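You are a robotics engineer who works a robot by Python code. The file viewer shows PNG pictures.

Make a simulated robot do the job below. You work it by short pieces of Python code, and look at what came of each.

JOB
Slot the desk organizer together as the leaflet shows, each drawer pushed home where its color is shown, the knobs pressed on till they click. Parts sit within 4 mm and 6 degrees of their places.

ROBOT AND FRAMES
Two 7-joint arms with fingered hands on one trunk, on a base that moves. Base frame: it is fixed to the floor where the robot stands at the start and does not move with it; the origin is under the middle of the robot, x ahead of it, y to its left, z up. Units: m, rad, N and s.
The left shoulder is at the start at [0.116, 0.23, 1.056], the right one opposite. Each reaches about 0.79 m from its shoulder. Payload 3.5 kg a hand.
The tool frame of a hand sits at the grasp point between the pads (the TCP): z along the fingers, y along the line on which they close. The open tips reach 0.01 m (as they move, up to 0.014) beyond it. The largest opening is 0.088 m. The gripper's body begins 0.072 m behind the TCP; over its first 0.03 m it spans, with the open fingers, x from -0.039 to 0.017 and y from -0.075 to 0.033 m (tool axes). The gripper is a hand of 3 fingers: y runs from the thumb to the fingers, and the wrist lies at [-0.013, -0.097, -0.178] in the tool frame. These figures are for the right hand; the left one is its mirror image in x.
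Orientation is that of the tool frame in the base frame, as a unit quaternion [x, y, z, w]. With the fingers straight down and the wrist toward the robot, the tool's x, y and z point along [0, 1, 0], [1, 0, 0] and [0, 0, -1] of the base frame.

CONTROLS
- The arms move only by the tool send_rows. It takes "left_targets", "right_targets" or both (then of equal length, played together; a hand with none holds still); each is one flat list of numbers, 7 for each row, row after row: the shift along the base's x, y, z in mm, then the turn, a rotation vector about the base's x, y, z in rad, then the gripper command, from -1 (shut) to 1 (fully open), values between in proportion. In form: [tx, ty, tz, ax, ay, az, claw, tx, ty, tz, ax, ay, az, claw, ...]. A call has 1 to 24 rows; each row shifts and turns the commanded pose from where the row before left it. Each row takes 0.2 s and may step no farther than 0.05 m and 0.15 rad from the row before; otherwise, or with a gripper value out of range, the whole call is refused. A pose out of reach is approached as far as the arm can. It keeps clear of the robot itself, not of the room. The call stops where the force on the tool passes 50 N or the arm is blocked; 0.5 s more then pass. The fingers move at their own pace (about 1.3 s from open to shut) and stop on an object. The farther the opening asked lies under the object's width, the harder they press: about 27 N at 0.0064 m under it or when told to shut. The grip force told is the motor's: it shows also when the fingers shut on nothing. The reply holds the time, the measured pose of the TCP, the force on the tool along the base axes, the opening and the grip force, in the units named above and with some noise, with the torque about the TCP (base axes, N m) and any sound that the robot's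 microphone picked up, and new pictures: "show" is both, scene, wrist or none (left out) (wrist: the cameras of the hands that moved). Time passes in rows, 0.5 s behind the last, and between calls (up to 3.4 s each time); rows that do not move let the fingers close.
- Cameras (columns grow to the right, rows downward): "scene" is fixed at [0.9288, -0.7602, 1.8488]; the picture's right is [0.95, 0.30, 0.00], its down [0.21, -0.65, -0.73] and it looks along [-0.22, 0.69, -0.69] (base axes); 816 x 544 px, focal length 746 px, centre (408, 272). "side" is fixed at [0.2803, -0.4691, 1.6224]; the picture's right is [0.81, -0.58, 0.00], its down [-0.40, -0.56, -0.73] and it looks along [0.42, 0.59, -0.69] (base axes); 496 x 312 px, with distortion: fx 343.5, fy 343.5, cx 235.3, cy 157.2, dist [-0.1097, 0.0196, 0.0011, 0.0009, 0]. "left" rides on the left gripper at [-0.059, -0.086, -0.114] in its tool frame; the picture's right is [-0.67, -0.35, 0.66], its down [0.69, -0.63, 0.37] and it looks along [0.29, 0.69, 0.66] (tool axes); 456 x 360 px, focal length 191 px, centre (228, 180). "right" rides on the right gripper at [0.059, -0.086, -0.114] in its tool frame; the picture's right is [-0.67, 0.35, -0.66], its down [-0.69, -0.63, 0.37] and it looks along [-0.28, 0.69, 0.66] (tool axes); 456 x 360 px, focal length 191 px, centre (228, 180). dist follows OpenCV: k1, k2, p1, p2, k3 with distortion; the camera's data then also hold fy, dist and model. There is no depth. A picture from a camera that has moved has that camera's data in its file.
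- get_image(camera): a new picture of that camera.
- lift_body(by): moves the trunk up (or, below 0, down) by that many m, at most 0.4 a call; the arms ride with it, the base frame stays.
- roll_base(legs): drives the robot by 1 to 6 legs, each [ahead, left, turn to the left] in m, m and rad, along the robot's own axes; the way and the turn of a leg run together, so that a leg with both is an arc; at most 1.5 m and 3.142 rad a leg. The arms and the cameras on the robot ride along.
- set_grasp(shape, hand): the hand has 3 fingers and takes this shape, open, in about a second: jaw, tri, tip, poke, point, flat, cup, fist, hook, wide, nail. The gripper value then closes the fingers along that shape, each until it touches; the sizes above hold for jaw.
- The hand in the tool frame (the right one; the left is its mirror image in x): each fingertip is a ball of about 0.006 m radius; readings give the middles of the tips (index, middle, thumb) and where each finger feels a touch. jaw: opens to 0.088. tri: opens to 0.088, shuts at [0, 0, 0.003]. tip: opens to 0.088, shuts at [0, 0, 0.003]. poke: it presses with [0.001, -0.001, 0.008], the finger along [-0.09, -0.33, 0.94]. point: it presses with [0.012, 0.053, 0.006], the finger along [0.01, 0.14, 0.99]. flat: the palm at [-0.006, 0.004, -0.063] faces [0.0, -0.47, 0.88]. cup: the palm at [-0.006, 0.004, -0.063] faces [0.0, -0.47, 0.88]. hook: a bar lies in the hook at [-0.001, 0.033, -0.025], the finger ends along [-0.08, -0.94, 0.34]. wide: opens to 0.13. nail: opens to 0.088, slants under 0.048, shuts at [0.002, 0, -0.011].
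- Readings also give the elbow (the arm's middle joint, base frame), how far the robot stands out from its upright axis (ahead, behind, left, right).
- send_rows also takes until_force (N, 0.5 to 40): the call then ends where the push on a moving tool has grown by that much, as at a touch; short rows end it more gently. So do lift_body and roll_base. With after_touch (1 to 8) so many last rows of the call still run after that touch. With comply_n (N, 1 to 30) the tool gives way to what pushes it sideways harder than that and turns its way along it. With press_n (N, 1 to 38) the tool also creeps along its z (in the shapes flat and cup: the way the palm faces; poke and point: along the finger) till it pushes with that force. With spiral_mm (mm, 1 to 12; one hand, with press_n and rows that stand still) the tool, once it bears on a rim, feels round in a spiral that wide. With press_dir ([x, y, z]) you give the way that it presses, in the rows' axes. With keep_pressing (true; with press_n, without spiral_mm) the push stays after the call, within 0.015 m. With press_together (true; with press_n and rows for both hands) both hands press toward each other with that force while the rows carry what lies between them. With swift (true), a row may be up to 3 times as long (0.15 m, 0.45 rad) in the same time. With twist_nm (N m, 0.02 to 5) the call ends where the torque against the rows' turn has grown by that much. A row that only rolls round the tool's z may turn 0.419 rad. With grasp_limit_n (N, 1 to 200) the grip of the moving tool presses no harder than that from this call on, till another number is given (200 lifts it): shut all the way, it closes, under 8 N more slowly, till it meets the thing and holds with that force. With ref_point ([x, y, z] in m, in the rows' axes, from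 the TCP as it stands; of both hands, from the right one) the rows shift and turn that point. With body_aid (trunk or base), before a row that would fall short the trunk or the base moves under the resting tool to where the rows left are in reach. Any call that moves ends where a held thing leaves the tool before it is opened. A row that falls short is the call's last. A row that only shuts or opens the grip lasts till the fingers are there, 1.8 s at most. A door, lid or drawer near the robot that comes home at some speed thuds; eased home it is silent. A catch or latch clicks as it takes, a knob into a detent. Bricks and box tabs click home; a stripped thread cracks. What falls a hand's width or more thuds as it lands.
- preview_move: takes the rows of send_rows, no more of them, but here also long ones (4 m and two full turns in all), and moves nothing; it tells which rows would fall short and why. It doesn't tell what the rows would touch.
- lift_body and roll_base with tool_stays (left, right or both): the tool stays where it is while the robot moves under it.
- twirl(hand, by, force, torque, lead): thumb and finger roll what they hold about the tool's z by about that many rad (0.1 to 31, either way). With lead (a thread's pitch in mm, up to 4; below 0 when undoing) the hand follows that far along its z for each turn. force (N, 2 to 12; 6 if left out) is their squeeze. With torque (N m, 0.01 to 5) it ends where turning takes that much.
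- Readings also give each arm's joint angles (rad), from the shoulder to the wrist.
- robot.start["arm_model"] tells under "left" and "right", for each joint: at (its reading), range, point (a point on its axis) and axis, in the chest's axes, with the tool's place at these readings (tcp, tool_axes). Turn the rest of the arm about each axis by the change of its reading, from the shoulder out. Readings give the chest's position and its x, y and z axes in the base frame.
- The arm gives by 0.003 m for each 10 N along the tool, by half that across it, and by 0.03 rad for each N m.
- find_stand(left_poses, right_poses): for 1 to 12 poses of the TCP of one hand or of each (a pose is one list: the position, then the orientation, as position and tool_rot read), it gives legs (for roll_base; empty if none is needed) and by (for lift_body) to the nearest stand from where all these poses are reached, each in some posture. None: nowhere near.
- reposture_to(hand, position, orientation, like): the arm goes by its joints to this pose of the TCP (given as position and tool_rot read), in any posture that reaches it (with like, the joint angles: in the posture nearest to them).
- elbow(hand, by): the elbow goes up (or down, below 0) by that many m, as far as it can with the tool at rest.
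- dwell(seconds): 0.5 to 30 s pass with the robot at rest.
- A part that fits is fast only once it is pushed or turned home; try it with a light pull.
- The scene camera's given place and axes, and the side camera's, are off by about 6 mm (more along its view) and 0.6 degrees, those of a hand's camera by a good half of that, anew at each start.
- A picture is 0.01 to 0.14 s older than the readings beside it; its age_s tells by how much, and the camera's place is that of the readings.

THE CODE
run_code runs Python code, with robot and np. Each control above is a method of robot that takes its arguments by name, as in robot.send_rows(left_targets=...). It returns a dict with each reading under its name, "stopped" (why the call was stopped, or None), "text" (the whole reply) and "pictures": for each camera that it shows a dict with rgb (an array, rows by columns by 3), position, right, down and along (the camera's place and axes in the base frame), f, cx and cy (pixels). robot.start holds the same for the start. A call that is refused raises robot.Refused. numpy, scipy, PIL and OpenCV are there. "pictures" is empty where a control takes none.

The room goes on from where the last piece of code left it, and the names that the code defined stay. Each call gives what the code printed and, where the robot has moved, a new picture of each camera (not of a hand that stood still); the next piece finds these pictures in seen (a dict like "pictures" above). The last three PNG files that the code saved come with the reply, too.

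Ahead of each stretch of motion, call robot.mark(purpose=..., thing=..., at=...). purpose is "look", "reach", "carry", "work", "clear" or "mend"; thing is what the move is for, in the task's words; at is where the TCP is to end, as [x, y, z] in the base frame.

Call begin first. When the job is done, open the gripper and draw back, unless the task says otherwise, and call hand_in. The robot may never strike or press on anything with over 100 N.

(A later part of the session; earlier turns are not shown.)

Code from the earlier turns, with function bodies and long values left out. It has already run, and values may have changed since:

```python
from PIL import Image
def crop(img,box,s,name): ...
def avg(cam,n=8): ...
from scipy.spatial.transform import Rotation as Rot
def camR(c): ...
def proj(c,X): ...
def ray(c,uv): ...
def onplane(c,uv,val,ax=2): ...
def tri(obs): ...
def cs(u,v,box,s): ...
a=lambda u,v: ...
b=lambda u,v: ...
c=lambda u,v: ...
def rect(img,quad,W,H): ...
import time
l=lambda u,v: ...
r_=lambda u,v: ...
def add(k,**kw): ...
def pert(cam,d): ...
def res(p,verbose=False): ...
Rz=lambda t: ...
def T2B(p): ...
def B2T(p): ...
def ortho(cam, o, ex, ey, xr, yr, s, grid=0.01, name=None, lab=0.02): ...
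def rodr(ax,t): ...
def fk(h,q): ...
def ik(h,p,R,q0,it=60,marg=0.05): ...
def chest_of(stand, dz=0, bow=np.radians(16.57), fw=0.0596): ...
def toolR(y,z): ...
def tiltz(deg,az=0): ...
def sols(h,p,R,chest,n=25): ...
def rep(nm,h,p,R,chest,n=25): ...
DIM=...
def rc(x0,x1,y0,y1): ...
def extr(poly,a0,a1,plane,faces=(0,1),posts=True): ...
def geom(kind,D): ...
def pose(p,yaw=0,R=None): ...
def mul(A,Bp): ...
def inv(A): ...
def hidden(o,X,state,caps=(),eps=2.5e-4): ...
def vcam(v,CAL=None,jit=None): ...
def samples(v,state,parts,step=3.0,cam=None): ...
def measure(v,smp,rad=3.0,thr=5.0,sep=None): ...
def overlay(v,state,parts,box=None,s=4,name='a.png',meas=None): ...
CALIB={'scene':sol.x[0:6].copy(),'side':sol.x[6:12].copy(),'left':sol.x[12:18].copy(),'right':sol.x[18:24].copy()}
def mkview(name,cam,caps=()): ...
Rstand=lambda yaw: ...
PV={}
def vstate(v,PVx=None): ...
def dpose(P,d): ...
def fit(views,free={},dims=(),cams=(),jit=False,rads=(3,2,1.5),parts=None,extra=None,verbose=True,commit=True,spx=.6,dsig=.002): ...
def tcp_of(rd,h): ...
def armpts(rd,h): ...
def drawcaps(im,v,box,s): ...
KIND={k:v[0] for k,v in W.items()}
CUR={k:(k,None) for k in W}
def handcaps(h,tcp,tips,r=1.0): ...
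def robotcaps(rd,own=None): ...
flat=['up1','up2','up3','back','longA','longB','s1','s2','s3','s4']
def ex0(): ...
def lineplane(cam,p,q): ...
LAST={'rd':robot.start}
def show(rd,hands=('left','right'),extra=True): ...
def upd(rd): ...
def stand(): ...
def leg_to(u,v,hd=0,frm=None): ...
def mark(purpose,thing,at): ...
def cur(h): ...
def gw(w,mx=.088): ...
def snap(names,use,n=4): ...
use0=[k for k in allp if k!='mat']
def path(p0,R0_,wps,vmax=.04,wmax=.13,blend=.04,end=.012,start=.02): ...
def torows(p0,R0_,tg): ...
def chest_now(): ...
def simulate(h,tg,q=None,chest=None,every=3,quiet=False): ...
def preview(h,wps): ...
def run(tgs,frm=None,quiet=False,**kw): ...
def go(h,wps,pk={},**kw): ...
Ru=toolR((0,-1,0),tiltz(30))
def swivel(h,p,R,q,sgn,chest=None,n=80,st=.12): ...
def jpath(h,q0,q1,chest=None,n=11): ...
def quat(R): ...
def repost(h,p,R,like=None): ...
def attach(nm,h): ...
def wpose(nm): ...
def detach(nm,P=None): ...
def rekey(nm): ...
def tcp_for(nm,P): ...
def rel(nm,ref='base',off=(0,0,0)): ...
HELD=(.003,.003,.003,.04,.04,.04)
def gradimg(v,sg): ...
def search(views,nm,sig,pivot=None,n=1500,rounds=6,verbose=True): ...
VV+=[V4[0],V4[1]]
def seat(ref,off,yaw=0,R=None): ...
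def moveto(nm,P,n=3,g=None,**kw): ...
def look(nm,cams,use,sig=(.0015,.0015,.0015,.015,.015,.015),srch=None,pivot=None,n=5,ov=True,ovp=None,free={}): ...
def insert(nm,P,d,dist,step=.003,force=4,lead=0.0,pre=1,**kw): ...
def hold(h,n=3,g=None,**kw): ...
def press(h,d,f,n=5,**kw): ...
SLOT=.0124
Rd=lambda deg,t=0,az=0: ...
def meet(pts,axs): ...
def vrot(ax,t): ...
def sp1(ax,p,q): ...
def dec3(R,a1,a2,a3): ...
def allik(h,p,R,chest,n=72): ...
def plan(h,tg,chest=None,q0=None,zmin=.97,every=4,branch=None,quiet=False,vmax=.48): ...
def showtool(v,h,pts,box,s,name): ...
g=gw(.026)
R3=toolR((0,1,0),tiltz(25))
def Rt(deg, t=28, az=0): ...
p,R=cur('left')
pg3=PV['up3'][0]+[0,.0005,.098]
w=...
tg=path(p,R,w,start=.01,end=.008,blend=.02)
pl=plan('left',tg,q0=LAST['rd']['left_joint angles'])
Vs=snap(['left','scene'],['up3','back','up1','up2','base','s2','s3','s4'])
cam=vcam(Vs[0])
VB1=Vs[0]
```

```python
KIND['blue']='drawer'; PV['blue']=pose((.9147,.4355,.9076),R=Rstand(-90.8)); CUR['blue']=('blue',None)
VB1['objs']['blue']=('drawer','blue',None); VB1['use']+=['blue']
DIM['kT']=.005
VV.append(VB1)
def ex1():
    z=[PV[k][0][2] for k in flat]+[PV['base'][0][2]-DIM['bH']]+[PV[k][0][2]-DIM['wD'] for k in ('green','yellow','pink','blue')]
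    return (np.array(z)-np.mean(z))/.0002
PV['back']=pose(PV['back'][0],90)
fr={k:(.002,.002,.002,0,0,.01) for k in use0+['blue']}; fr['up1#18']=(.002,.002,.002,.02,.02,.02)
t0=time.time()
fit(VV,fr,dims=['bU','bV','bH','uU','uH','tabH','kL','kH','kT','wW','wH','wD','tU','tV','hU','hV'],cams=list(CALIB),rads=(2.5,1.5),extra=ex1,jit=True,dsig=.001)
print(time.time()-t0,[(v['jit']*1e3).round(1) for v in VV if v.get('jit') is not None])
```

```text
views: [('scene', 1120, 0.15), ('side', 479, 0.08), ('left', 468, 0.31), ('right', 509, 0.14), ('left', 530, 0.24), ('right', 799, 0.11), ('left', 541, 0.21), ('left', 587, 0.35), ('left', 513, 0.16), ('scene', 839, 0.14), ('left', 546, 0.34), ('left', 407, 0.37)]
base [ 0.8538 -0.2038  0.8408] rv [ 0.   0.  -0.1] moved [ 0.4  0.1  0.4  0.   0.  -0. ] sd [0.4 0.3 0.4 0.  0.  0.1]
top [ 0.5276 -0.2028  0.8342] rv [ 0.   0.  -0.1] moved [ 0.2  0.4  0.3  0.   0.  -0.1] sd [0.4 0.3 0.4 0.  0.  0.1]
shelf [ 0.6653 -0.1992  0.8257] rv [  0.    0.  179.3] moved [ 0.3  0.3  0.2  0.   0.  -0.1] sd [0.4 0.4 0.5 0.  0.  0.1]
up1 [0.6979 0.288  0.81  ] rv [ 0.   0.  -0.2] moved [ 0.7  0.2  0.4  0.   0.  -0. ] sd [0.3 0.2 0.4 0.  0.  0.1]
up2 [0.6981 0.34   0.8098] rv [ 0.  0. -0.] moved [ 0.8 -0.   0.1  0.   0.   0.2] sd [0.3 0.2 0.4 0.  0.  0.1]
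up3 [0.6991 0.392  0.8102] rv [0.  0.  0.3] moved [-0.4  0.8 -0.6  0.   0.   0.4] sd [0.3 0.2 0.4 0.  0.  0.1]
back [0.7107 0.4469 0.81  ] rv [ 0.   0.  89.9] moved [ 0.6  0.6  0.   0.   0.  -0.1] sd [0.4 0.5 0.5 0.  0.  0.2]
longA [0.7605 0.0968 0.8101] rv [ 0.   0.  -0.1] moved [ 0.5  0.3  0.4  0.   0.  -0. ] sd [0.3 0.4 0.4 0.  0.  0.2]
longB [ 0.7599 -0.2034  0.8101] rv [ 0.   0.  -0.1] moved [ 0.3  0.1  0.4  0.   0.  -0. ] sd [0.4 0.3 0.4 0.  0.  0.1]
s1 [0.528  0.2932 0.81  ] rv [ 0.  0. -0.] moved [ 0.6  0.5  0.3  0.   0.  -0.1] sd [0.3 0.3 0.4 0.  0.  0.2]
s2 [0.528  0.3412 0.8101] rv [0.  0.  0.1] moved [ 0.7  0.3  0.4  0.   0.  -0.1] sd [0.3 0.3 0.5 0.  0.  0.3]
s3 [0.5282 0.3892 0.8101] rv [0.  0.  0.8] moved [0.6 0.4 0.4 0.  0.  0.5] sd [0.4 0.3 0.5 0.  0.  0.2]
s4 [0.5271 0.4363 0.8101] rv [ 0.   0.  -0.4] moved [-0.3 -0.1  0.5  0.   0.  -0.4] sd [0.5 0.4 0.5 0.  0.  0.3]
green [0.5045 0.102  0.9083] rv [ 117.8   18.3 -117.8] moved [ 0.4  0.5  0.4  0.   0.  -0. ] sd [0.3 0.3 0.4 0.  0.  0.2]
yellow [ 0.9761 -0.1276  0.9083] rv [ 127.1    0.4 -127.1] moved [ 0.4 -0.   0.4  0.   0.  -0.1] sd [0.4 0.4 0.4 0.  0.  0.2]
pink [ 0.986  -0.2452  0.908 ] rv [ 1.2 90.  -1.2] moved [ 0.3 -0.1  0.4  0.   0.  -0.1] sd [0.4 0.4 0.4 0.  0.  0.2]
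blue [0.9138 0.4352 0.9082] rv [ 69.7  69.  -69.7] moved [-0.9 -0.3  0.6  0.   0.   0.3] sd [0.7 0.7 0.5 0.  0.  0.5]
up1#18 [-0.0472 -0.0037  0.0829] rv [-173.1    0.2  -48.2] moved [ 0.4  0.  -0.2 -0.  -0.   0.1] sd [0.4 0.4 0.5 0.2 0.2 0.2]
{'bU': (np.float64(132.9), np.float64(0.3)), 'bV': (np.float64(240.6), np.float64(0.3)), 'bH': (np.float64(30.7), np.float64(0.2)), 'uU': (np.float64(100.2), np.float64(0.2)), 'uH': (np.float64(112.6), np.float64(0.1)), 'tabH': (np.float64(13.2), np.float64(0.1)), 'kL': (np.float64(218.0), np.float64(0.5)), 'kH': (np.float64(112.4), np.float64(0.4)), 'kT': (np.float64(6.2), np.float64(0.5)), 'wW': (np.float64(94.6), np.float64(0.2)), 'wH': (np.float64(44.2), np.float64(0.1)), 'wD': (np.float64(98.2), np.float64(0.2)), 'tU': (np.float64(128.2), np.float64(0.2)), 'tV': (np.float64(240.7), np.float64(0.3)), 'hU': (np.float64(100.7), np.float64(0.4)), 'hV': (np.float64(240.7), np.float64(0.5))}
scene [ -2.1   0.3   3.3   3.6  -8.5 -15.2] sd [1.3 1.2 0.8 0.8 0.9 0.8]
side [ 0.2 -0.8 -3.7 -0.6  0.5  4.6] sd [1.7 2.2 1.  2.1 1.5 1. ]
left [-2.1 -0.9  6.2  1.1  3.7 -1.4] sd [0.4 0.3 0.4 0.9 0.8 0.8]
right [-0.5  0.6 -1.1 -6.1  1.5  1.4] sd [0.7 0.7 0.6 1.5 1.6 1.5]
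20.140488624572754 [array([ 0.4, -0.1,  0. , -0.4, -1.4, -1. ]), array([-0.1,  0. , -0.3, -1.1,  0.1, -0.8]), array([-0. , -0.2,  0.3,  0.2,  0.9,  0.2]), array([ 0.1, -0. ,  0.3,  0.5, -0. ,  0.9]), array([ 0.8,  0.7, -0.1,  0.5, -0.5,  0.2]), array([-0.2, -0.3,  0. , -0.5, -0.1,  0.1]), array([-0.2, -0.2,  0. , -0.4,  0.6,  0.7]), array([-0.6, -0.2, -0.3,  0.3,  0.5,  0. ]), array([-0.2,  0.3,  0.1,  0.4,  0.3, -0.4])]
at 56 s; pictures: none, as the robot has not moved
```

```python
for k,y in (('up1',-.1051),('up2',0)): PV[CUR[k][0]]=seat('base',(-.0003,y,-SLOT))
pg=np.array([.6975,.3925,cur('left')[0][2]])
rd=run({'left':[(pg,R3,gw(.014)),(pg,R3,-1),(pg,R3,-1)]},grasp_limit_n=14)
attach('up3','left')
if rd['left_gripper_force']>8 and 'left_touch' in rd['text']:
    pt=tcp_for('up3',seat('base',(0,.1051,.010)))[0]
    wp=[(pg+[0,0,.045],R3,-1),(pg+[0,-.05,.085],R3,-1),((.715,.03,.998),R3,-1),((.76,-.08,.998),R3,-1),((.848,-.1,.99),R3,-1),(pt,R3,-1)]
    mark('carry','upright',pt-[0,0,.022])
    rd=go('left',wp,dict(start=.008,blend=.02,end=.008))
    Vs=look('up3',['left','scene','right'],['up3','base','up1','up2','pink','yellow','longB'],srch=(.002,.002,.002,.03,.03,.03),pivot=(0,0,.095)); rel('up3',off=(0,.1051,0))
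```

```text
left p [0.6981 0.393  0.9065] y [-0.001  1.    -0.003] z [ 0.424 -0.002 -0.906] F [ 0.1  0.2 -0.7] M [0.   0.01 0.08] w 0.002 gf 14.1
   q [ 2.26  1.87 -2.18  1.74 -2.5   1.38 -1.35] el [0.329 0.323 1.132] tips [[-0.0067, 0.004, 0.0043], [0.0085, 0.0059, 0.0031], [-0.0002, -0.0103, 0.0029]]
  > left_mean force: [-0.18, 0.05, 0.1]
  > left_touch: [[-0.0071, 0.0023, 0.0046], [0.0096, 0.0014, 0.0036], [-0.0004, -0.006, 0.0022]]
  > right_mean force: [0.05, 0.26, 0.14]
  > left joints allow a turn about the tool's z of: [1.222, -2.793]
   err mm [ 0.6  0.5 -0.1] deg [-0.16 -0.07  0.04]
left p [ 0.8525 -0.0962  0.9486] y [-0.001  1.     0.008] z [ 0.421  0.007 -0.907] F [ 0.1  0.7 -1.2] M [-0.    0.03  0.01] w 0.0021 gf 13.7
   q [ 2.21  0.5  -1.81  1.05 -2.42  2.08 -1.21] el [0.559 0.011 1.148] tips [[-0.002, 0.0055, 0.0042], [0.0104, 0.0057, 0.003], [0.0011, -0.0095, 0.0024]]
  > left_touch: [[-0.0015, 0.0032, 0.0043], [0.0101, 0.0021, 0.0025], [0.0014, -0.0051, 0.0018]]
  > left joints allow a turn about the tool's z of: [2.269, -0.524]
   err mm [-0.4  1.5  1.6] deg [0.44 0.1  0.06]
search up3 169.6 -> 364.4 [ 2.9  0.3  2.5  5.7  3.6 -1.3]
views: [('left', 472, 0.25), ('scene', 530, 0.19), ('right', 354, 0.19)]
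up3#31 [ 0.0493 -0.0103  0.0881] rv [   0.3 -150.7   -8.5] moved [ 1.3 -0.6  1.2  0.8  0.4  0.3] sd [0.3 0.2 0.3 0.2 0.2 0.2]
up3 in base mm [-9.01 -7.07  7.08] deg [-5.63  4.21 -1.44]
at 62 s; pictures: scene, left, side, a.png, b.png, c.png
```

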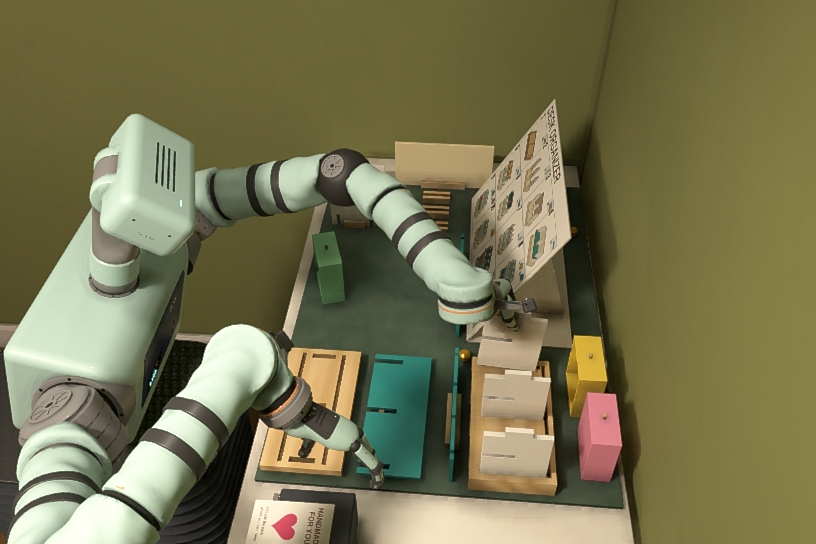

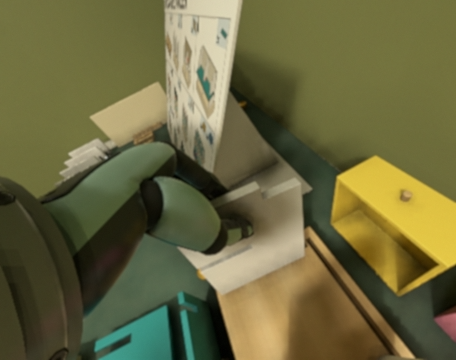

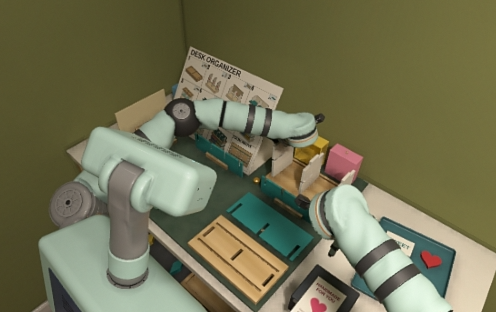

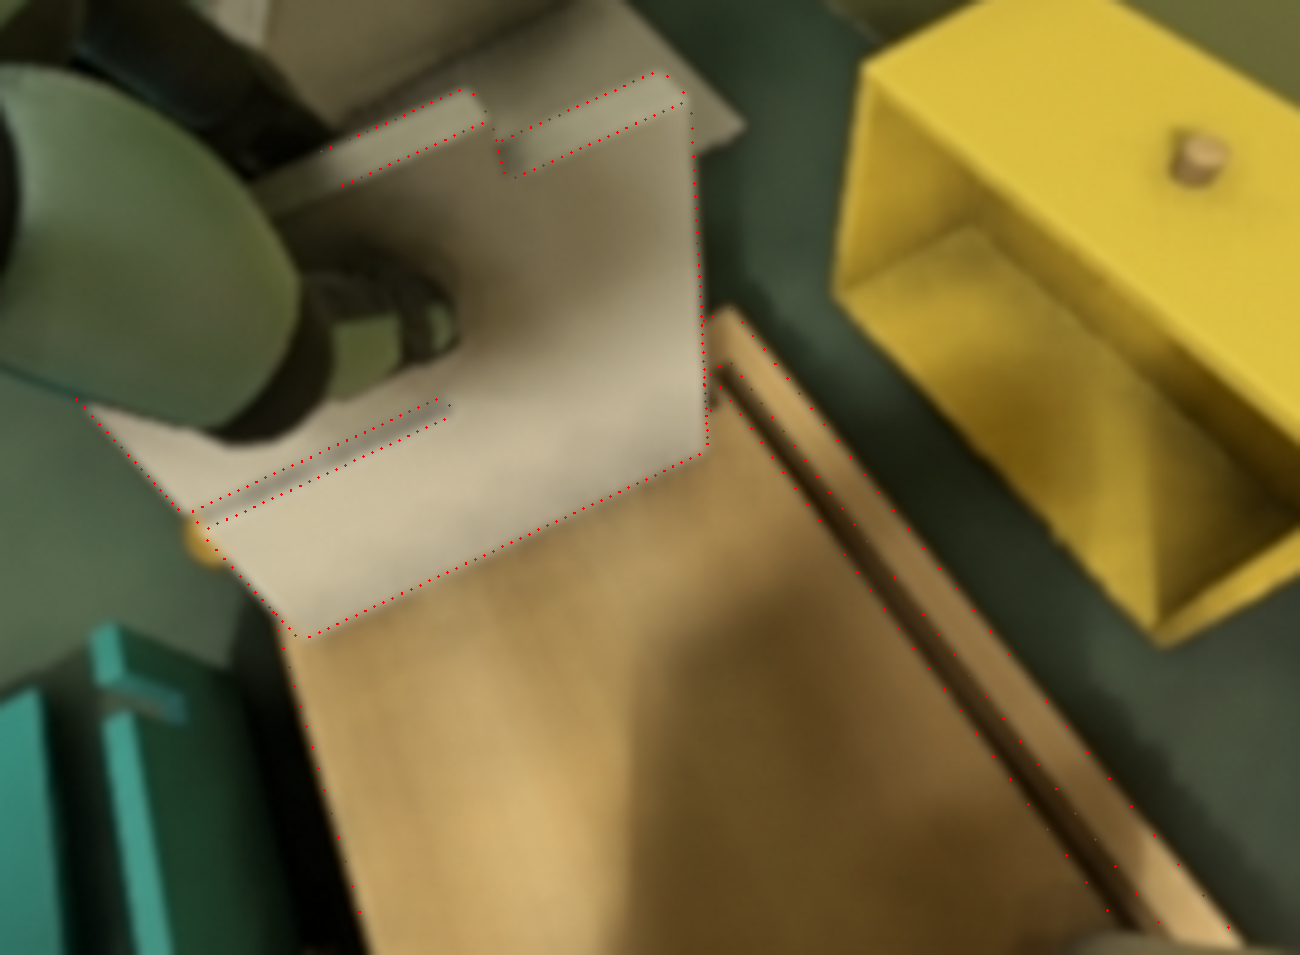

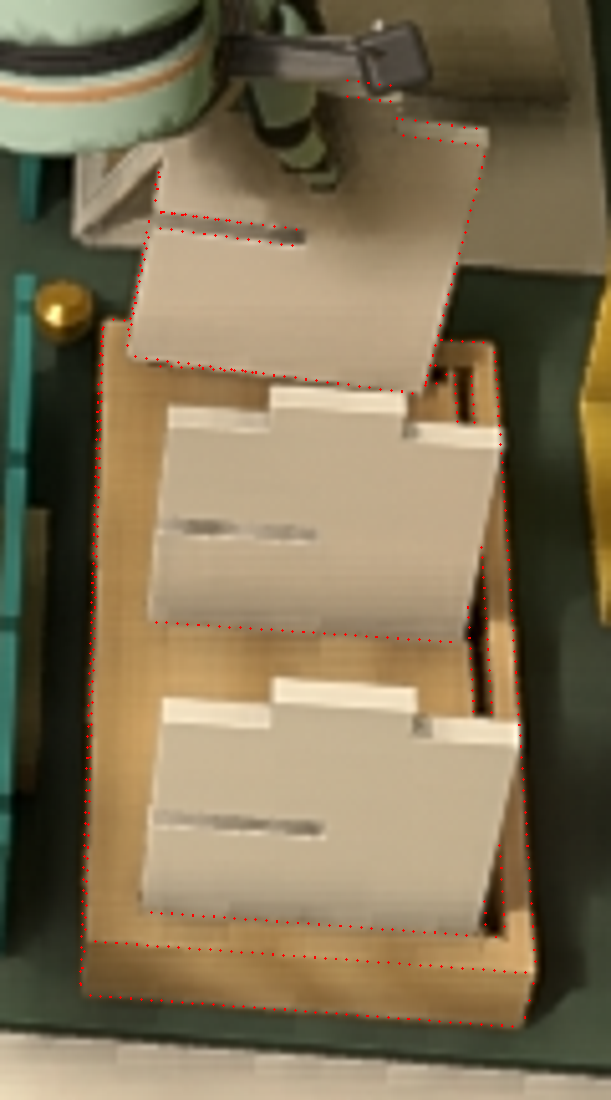

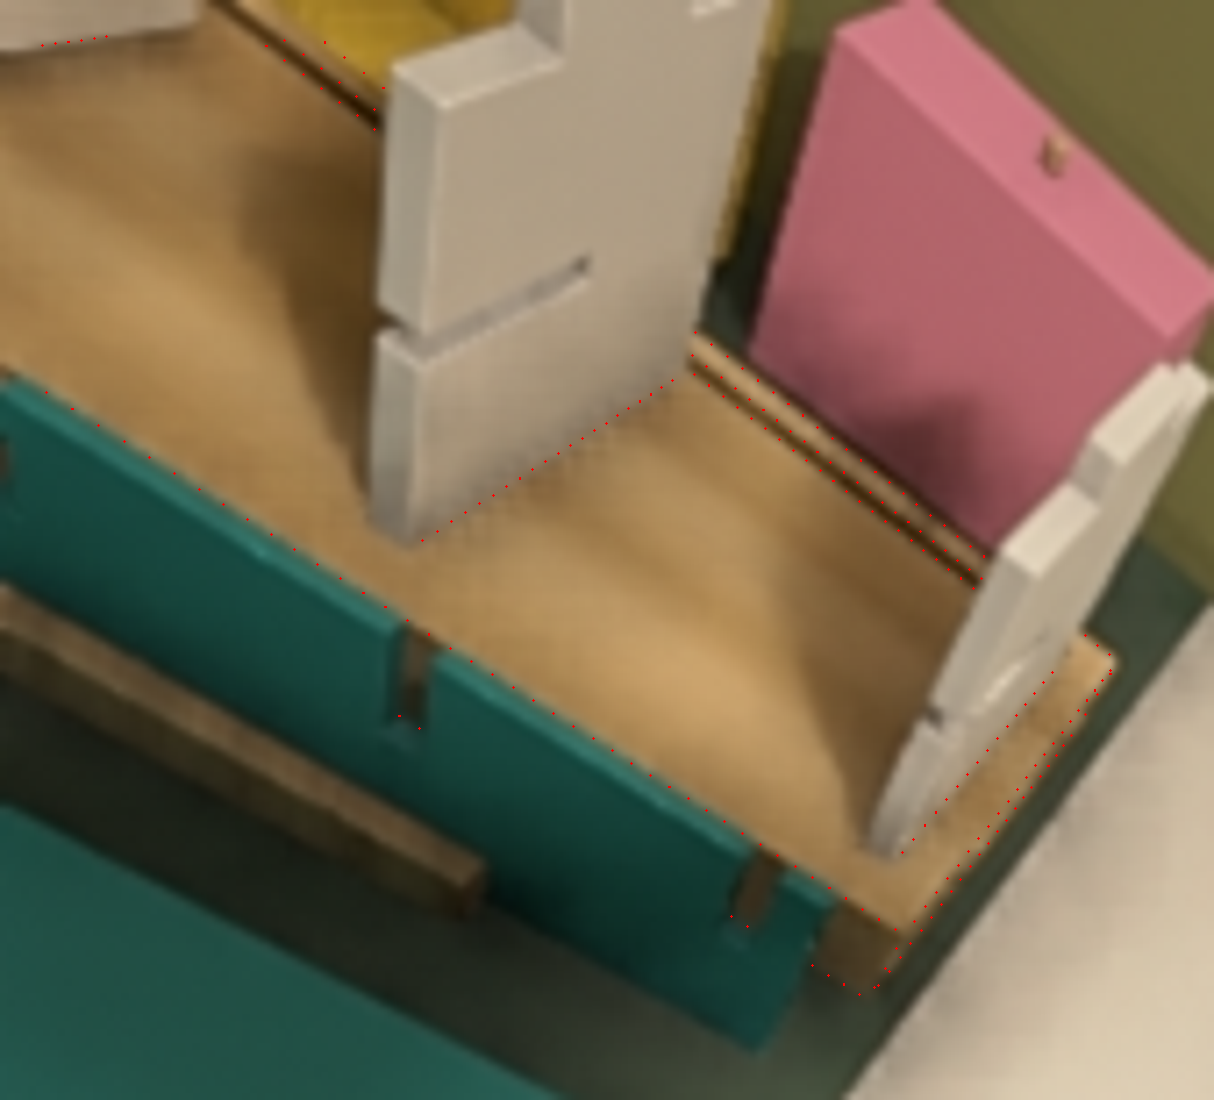

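```python
moveto('up3',seat('base',(-.0003,.1051,.004)),n=3)
Vs=look('up3',['left','scene','right'],['up3','base','up1','up2','pink','yellow','longB'],srch=(.001,.001,.001,.015,.015,.015),pivot=(0,0,.095),ov=False); rel('up3',off=(0,.1051,0))
overlay(Vs[0],vstate(Vs[0]),['up3','base'],name='a.png')
```

```text
left p [ 0.8547 -0.0994  0.9464] y [-0.03   0.994  0.103] z [ 0.483  0.105 -0.869] F [-0.7  0.  -0.8] M [-0.01  0.    0.  ] w 0.0021 gf 14.2
   q [ 2.22  0.43 -1.88  1.03 -2.47  2.11 -1.16] el [ 0.561 -0.006  1.146] tips [[-0.0027, 0.0048, 0.0035], [0.0104, 0.0069, 0.0027], [0.0013, -0.0099, 0.0022]]
  > left_touch: [[-0.0023, 0.0024, 0.0034], [0.0099, 0.0029, 0.0031], [0.0019, -0.0063, 0.0032]]
  > left joints allow a turn about the tool's z of: [2.443, -0.698]
   err mm [ 1.  -0.4  0.1] deg [-0.11  0.13  0.  ]
search up3 218.1 -> 361.1 [ 0.2 -0.2  1.2 -0.7 -0.   4.8]
views: [('left', 499, 0.28), ('scene', 541, 0.2), ('right', 349, 0.2)]
up3#32 [ 0.0498 -0.0054  0.0887] rv [   7.4 -150.8   -5.2] moved [-0.3  0.3 -0.8 -0.4 -0.4  0.8] sd [0.3 0.3 0.4 0.2 0.2 0.2]
up3 in base mm [0.25 4.38 3.91] deg [ 3.52  0.23 -4.42]
at 63 s; pictures: scene, left, side, a.png
```

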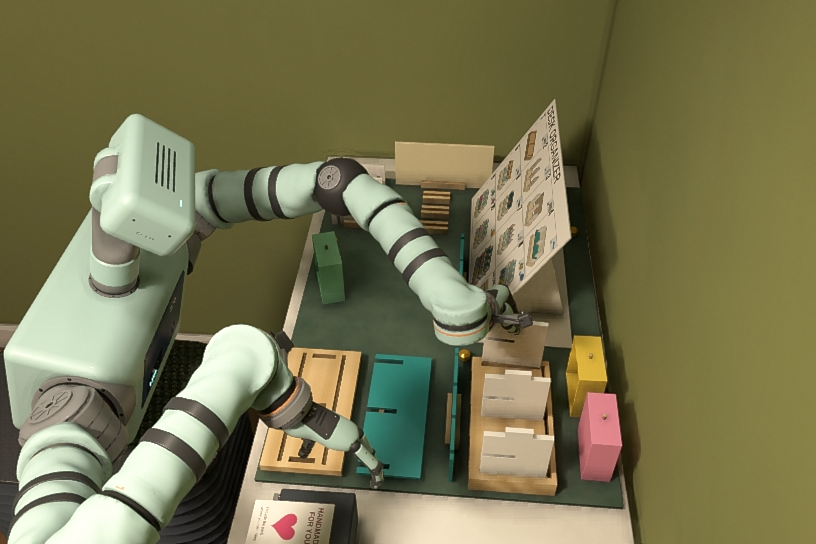

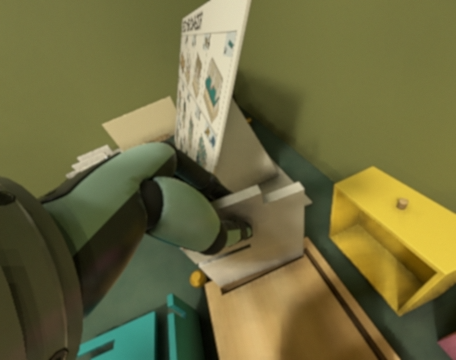

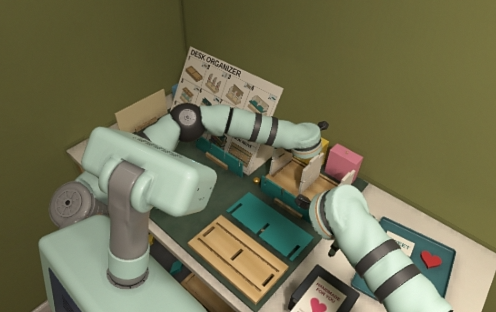

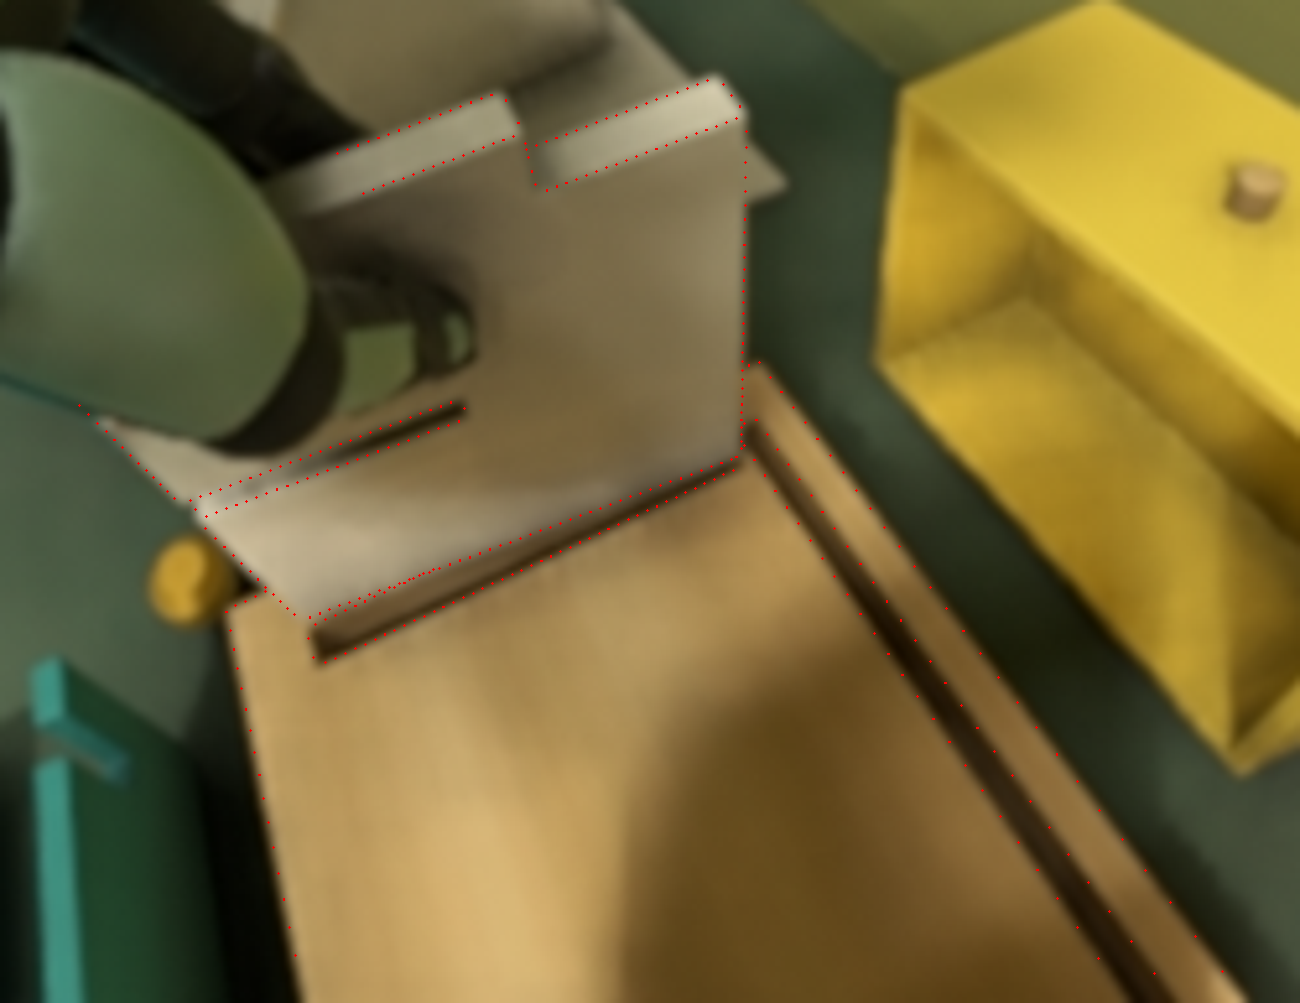

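```python
moveto('up3',seat('base',(-.0003,.1051,.003)),n=2)
Vs=look('up3',['left','scene','right'],['up3','base','up1','up2','pink','yellow','longB'],srch=(.001,.001,.001,.015,.015,.015),pivot=(0,0,.095),ov=False); P=rel('up3',off=(0,.1051,0))
overlay(Vs[0],vstate(Vs[0]),['up3','base'],name='a.png')
```

```text
left p [ 0.8527 -0.0972  0.9457] y [-0.107  0.993  0.048] z [ 0.478  0.094 -0.873] F [-0.2 -0.1 -0.6] M [-0.01 -0.04  0.  ] w 0.002 gf 14.2
   q [ 2.22  0.42 -1.87  0.99 -2.44  2.14 -1.14] el [ 0.564 -0.008  1.139] tips [[-0.0059, 0.0039, 0.0028], [0.0102, 0.0091, 0.0048], [0.0048, -0.0092, 0.0023]]
  > left_touch: [[-0.0047, 0.0013, 0.0026], [0.0101, 0.0044, 0.0033], [0.0041, -0.0054, 0.002]]
  > left joints allow a turn about the tool's z of: [2.618, -0.524]
   err mm [-1.2  0.3  0.1] deg [ 0.36  0.07 -0.01]
search up3 205.6 -> 235.0 [0.2 0.9 0.6 0.6 0.2 3.9]
views: [('left', 410, 0.29), ('scene', 529, 0.21), ('right', 347, 0.2)]
up3#33 [ 0.0502 -0.0032  0.0887] rv [  13.2 -151.    -4.3] moved [-0.2 -1.  -0.4 -0.1 -0.8  0.4] sd [0.5 0.4 0.6 0.4 0.3 0.3]
up3 in base mm [-2.23  3.13  3.02] deg [ 2.1  -0.18 -3.99]
at 65 s; pictures: scene, left, side, a.png
```

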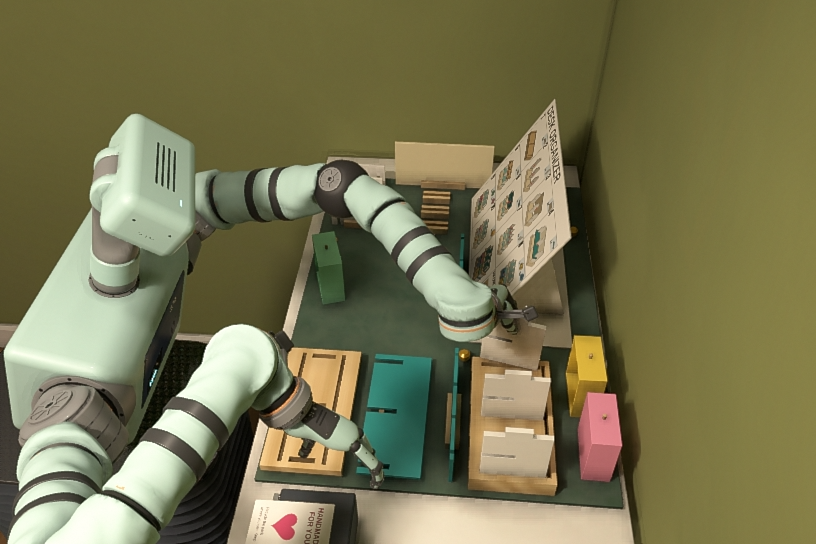

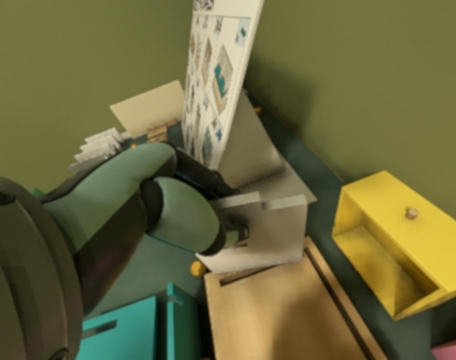

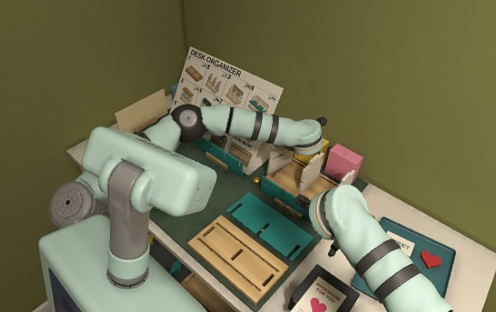

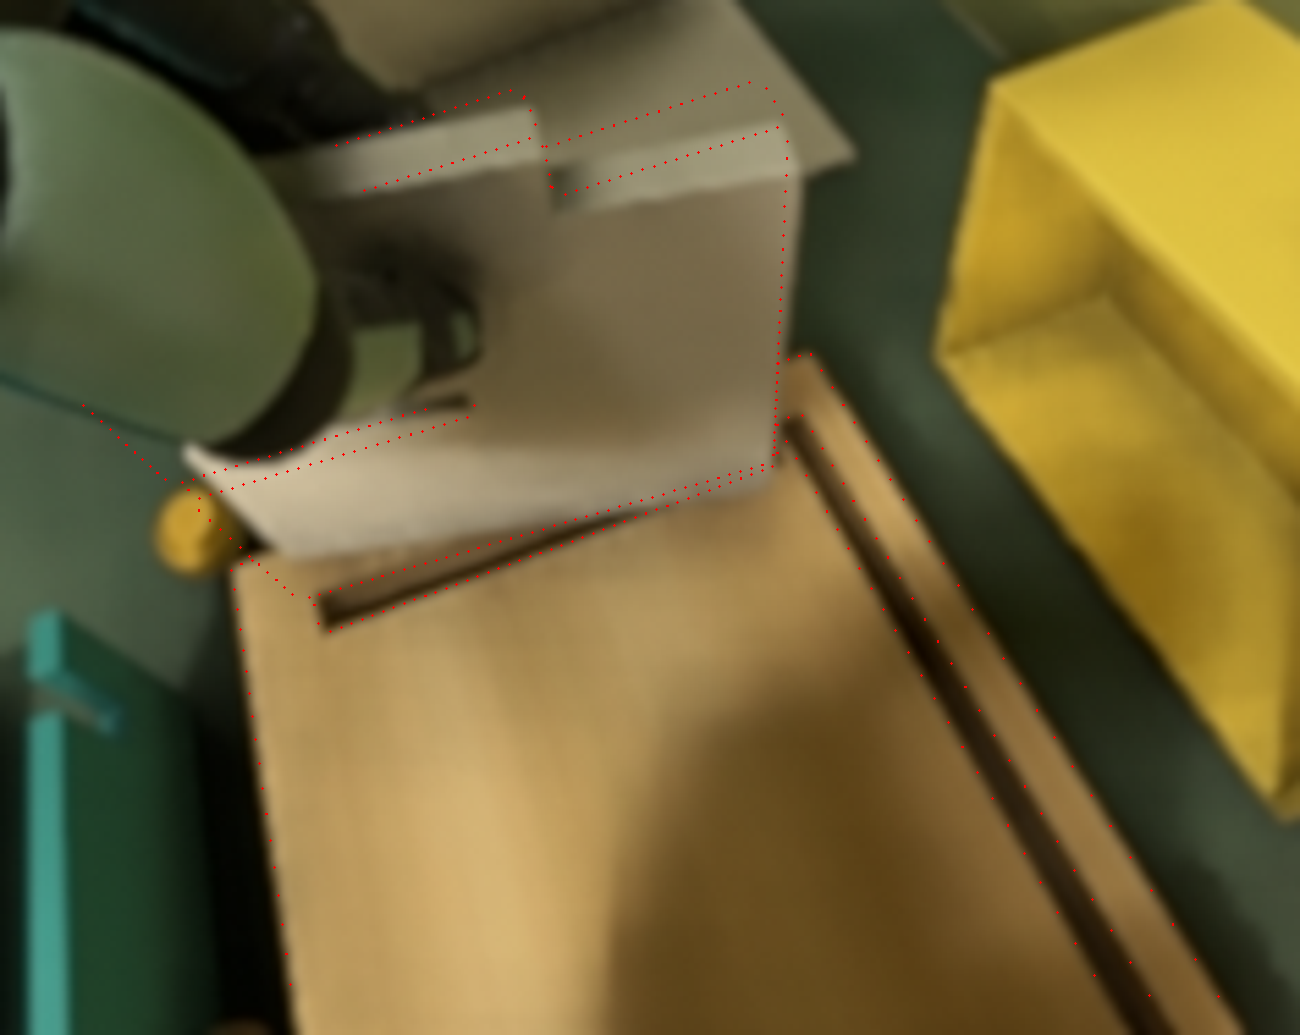

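```python
search(Vs,'up3',(.002,.002,.002,.04,.04,.12),pivot=(0,0,.098),n=3000); fit(Vs,{CUR['up3'][0]:HELD},rads=(2.5,1.5),jit=True); rel('up3',off=(0,.1051,0))
print(PV[CUR['up3'][0]][1].round(3))
mark('mend','upright',cur('left')[0])
rd=hold('left',3,grasp_limit_n=200)
Vs=look('up3',['left','scene','right'],['up3','base','up1','up2','pink','yellow','longB'],srch=(.002,.002,.002,.04,.04,.1),pivot=(0,0,.098),ov=False); P=rel('up3',off=(0,.1051,0))
print(PV[CUR['up3'][0]][1].round(3))
overlay(Vs[0],vstate(Vs[0]),['up3','base'],name='a.png')
```

```text
search up3 231.9 -> 341.6 [0.6 0.6 0.9 2.2 0.3 6.5]
views: [('left', 473, 0.26), ('scene', 535, 0.2), ('right', 349, 0.2)]
up3#33 [ 0.0517 -0.0006  0.0889] rv [  23.3 -149.1   -5.5] moved [ 0.4 -0.  -0.4  0.3  0.4  0.6] sd [0.4 0.3 0.6 0.2 0.3 0.2]
up3 in base mm [-3.68  5.6   2.25] deg [  3.08   0.88 -11.43]
[[-0.83  -0.268 -0.489]
 [-0.303  0.953 -0.008]
 [ 0.468  0.142 -0.872]]
left p [ 0.8533 -0.0975  0.9451] y [-0.106  0.993  0.046] z [ 0.476  0.092 -0.874] F [ 0.7 -0.6 -0.5] M [ 0.    0.01 -0.02] w 0.0005 gf 27.5
   q [ 2.21  0.42 -1.87  0.99 -2.44  2.14 -1.14] el [ 0.564 -0.008  1.139] tips [[-0.0063, 0.0027, 0.0028], [0.0062, 0.0088, 0.0034], [0.0056, -0.0069, 0.0015]]
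  > left_mean force: [0.13, 0.09, 0.02]
  > left_touch: [[-0.0048, 0.0006, 0.0026], [0.0069, 0.0063, 0.003], [0.0043, -0.0046, 0.0018]]
  > right_mean force: [0.1, 0.16, -0.2]
  > left joints allow a turn about the tool's z of: [2.618, -0.524]
   err mm [ 0.5 -0.3 -0.6] deg [-0.1   0.12 -0.02]
search up3 215.1 -> 328.0 [-0.4  0.6 -1.8  2.6 -1.7 10.2]
views: [('left', 470, 0.27), ('scene', 538, 0.2), ('right', 347, 0.19)]
up3#34 [0.0483 0.0045 0.0887] rv [  39.  -147.7   -5.5] moved [0.2 0.3 0.2 0.5 0.2 0.9] sd [0.4 0.4 0.7 0.2 0.3 0.2]
up3 in base mm [-1.05 10.44  3.61] deg [  5.83   0.16 -22.66]
[[-0.767 -0.449 -0.458]
 [-0.482  0.875 -0.051]
 [ 0.424  0.182 -0.887]]
at 66 s; pictures: scene, side, a.png
```

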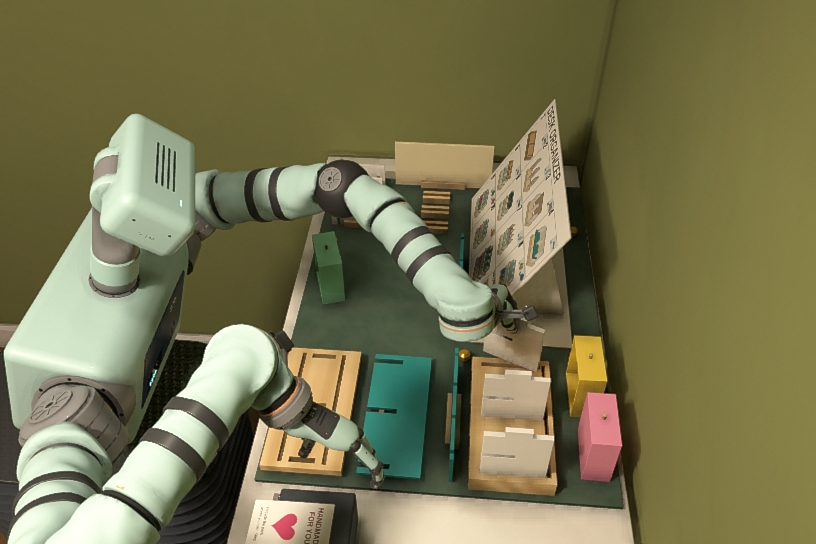

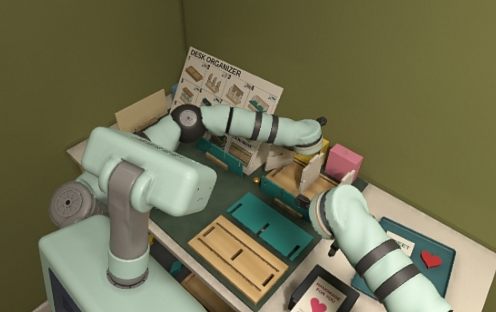

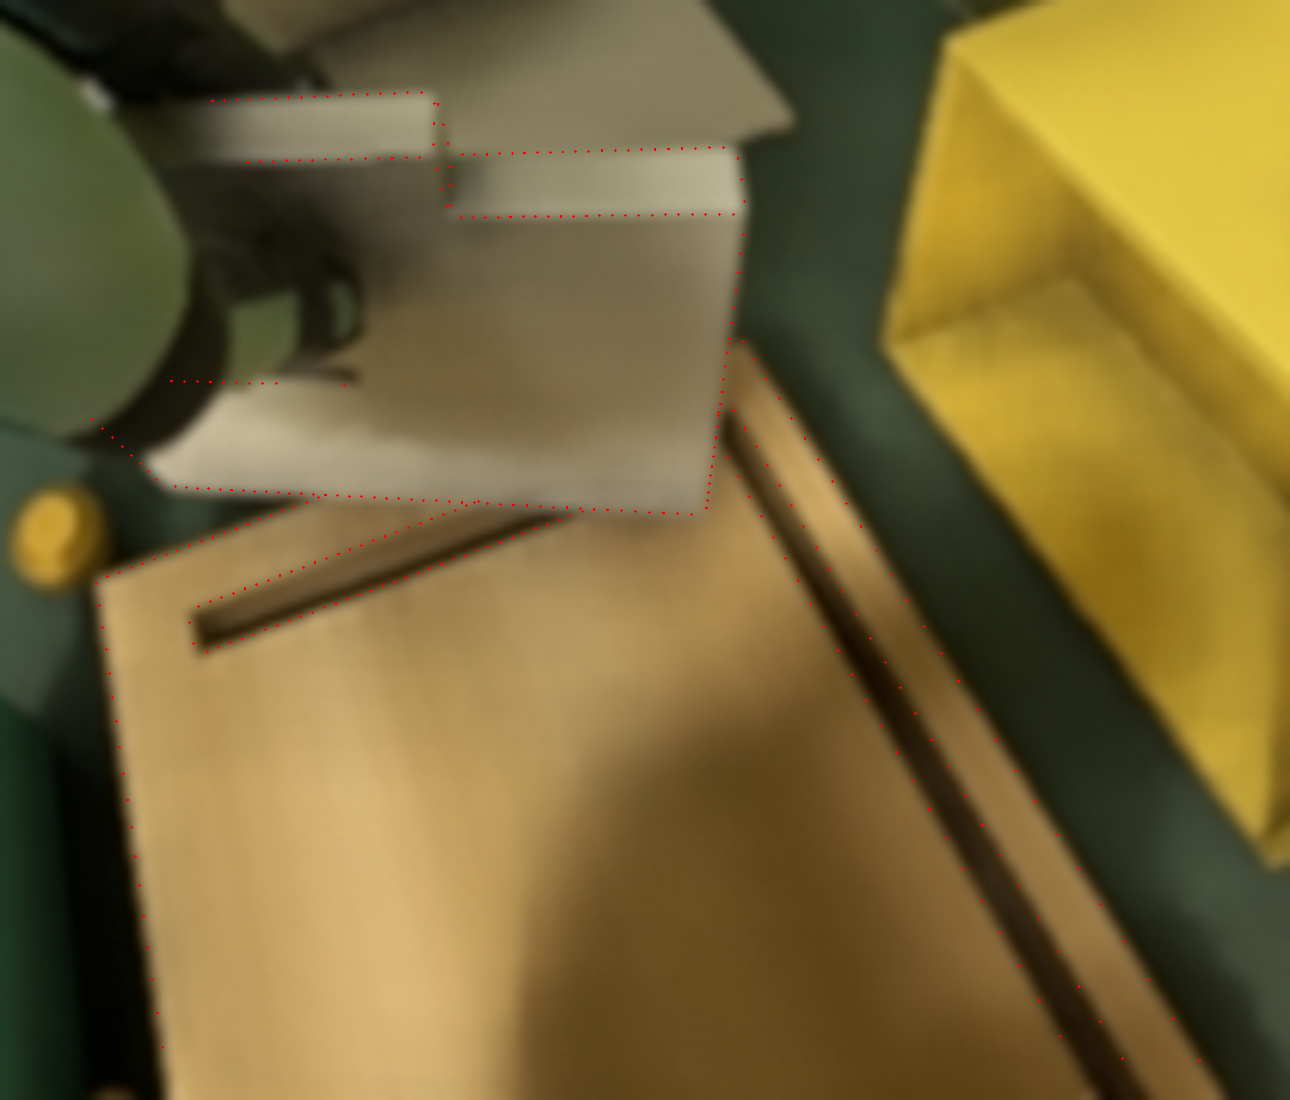

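```python
def inhand(nm): 
    R=PV[CUR[nm][0]][1]; n=R[:,1] if KIND[nm] in('up','short') else R[:,0]; n=n*np.sign(n[1]); print('   twist %.1f  lean %.1f'%(np.degrees(np.arctan2(-n[0],n[1])),np.degrees(np.arcsin(n[2]))))
rd=hold('left',3,grasp_limit_n=6)
Vs=look('up3',['left','scene'],['up3','base','up1','up2','pink','yellow','longB'],srch=(.002,.002,.002,.05,.05,.15),pivot=(0,0,.098),ov=False); P=rel('up3',off=(0,.1051,0)); inhand('up3')
overlay(Vs[0],vstate(Vs[0]),['up3','base'],name='a.png')
```

```text
left p [ 0.8533 -0.0976  0.945 ] y [-0.109  0.993  0.047] z [ 0.48   0.094 -0.872] F [ 1.   0.4 -0.5] M [-0.02  0.    0.02] w 0.0028 gf 6.0
   q [ 2.21  0.42 -1.87  0.99 -2.44  2.14 -1.14] el [ 0.564 -0.008  1.139] tips [[-0.006, 0.0067, 0.0038], [0.0098, 0.0063, 0.0029], [-0.0026, -0.0093, 0.0026]]
  > left_mean force: [0.1, 0.06, -0.47]
  > left_touch: [[-0.0061, 0.0035, 0.0036], [0.008, 0.002, 0.0012], [-0.0031, -0.0053, 0.0031]]
  > right_mean force: [-0.03, -0.1, 0.04]
  > left joints allow a turn about the tool's z of: [2.618, -0.524]
   err mm [-0.  -0.1 -0.1] deg [ 0.07 -0.23  0.12]
search up3 90.8 -> 230.6 [ -1.7  -0.3   1.2  -4.2   4.5 -30.3]
views: [('left', 490, 0.3), ('scene', 534, 0.21)]
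up3#35 [ 0.0512 -0.0144  0.0872] rv [  -4.3 -148.5  -10. ] moved [ 0.1  0.5  0.7 -1.   0.7 -1.1] sd [0.3 0.2 0.3 0.2 0.2 0.2]
up3 in base mm [-1.87 -8.66  2.59] deg [-5.42  1.66  7.55]
   twist -5.1  lean 6.3
at 67 s; pictures: scene, side, a.png
```

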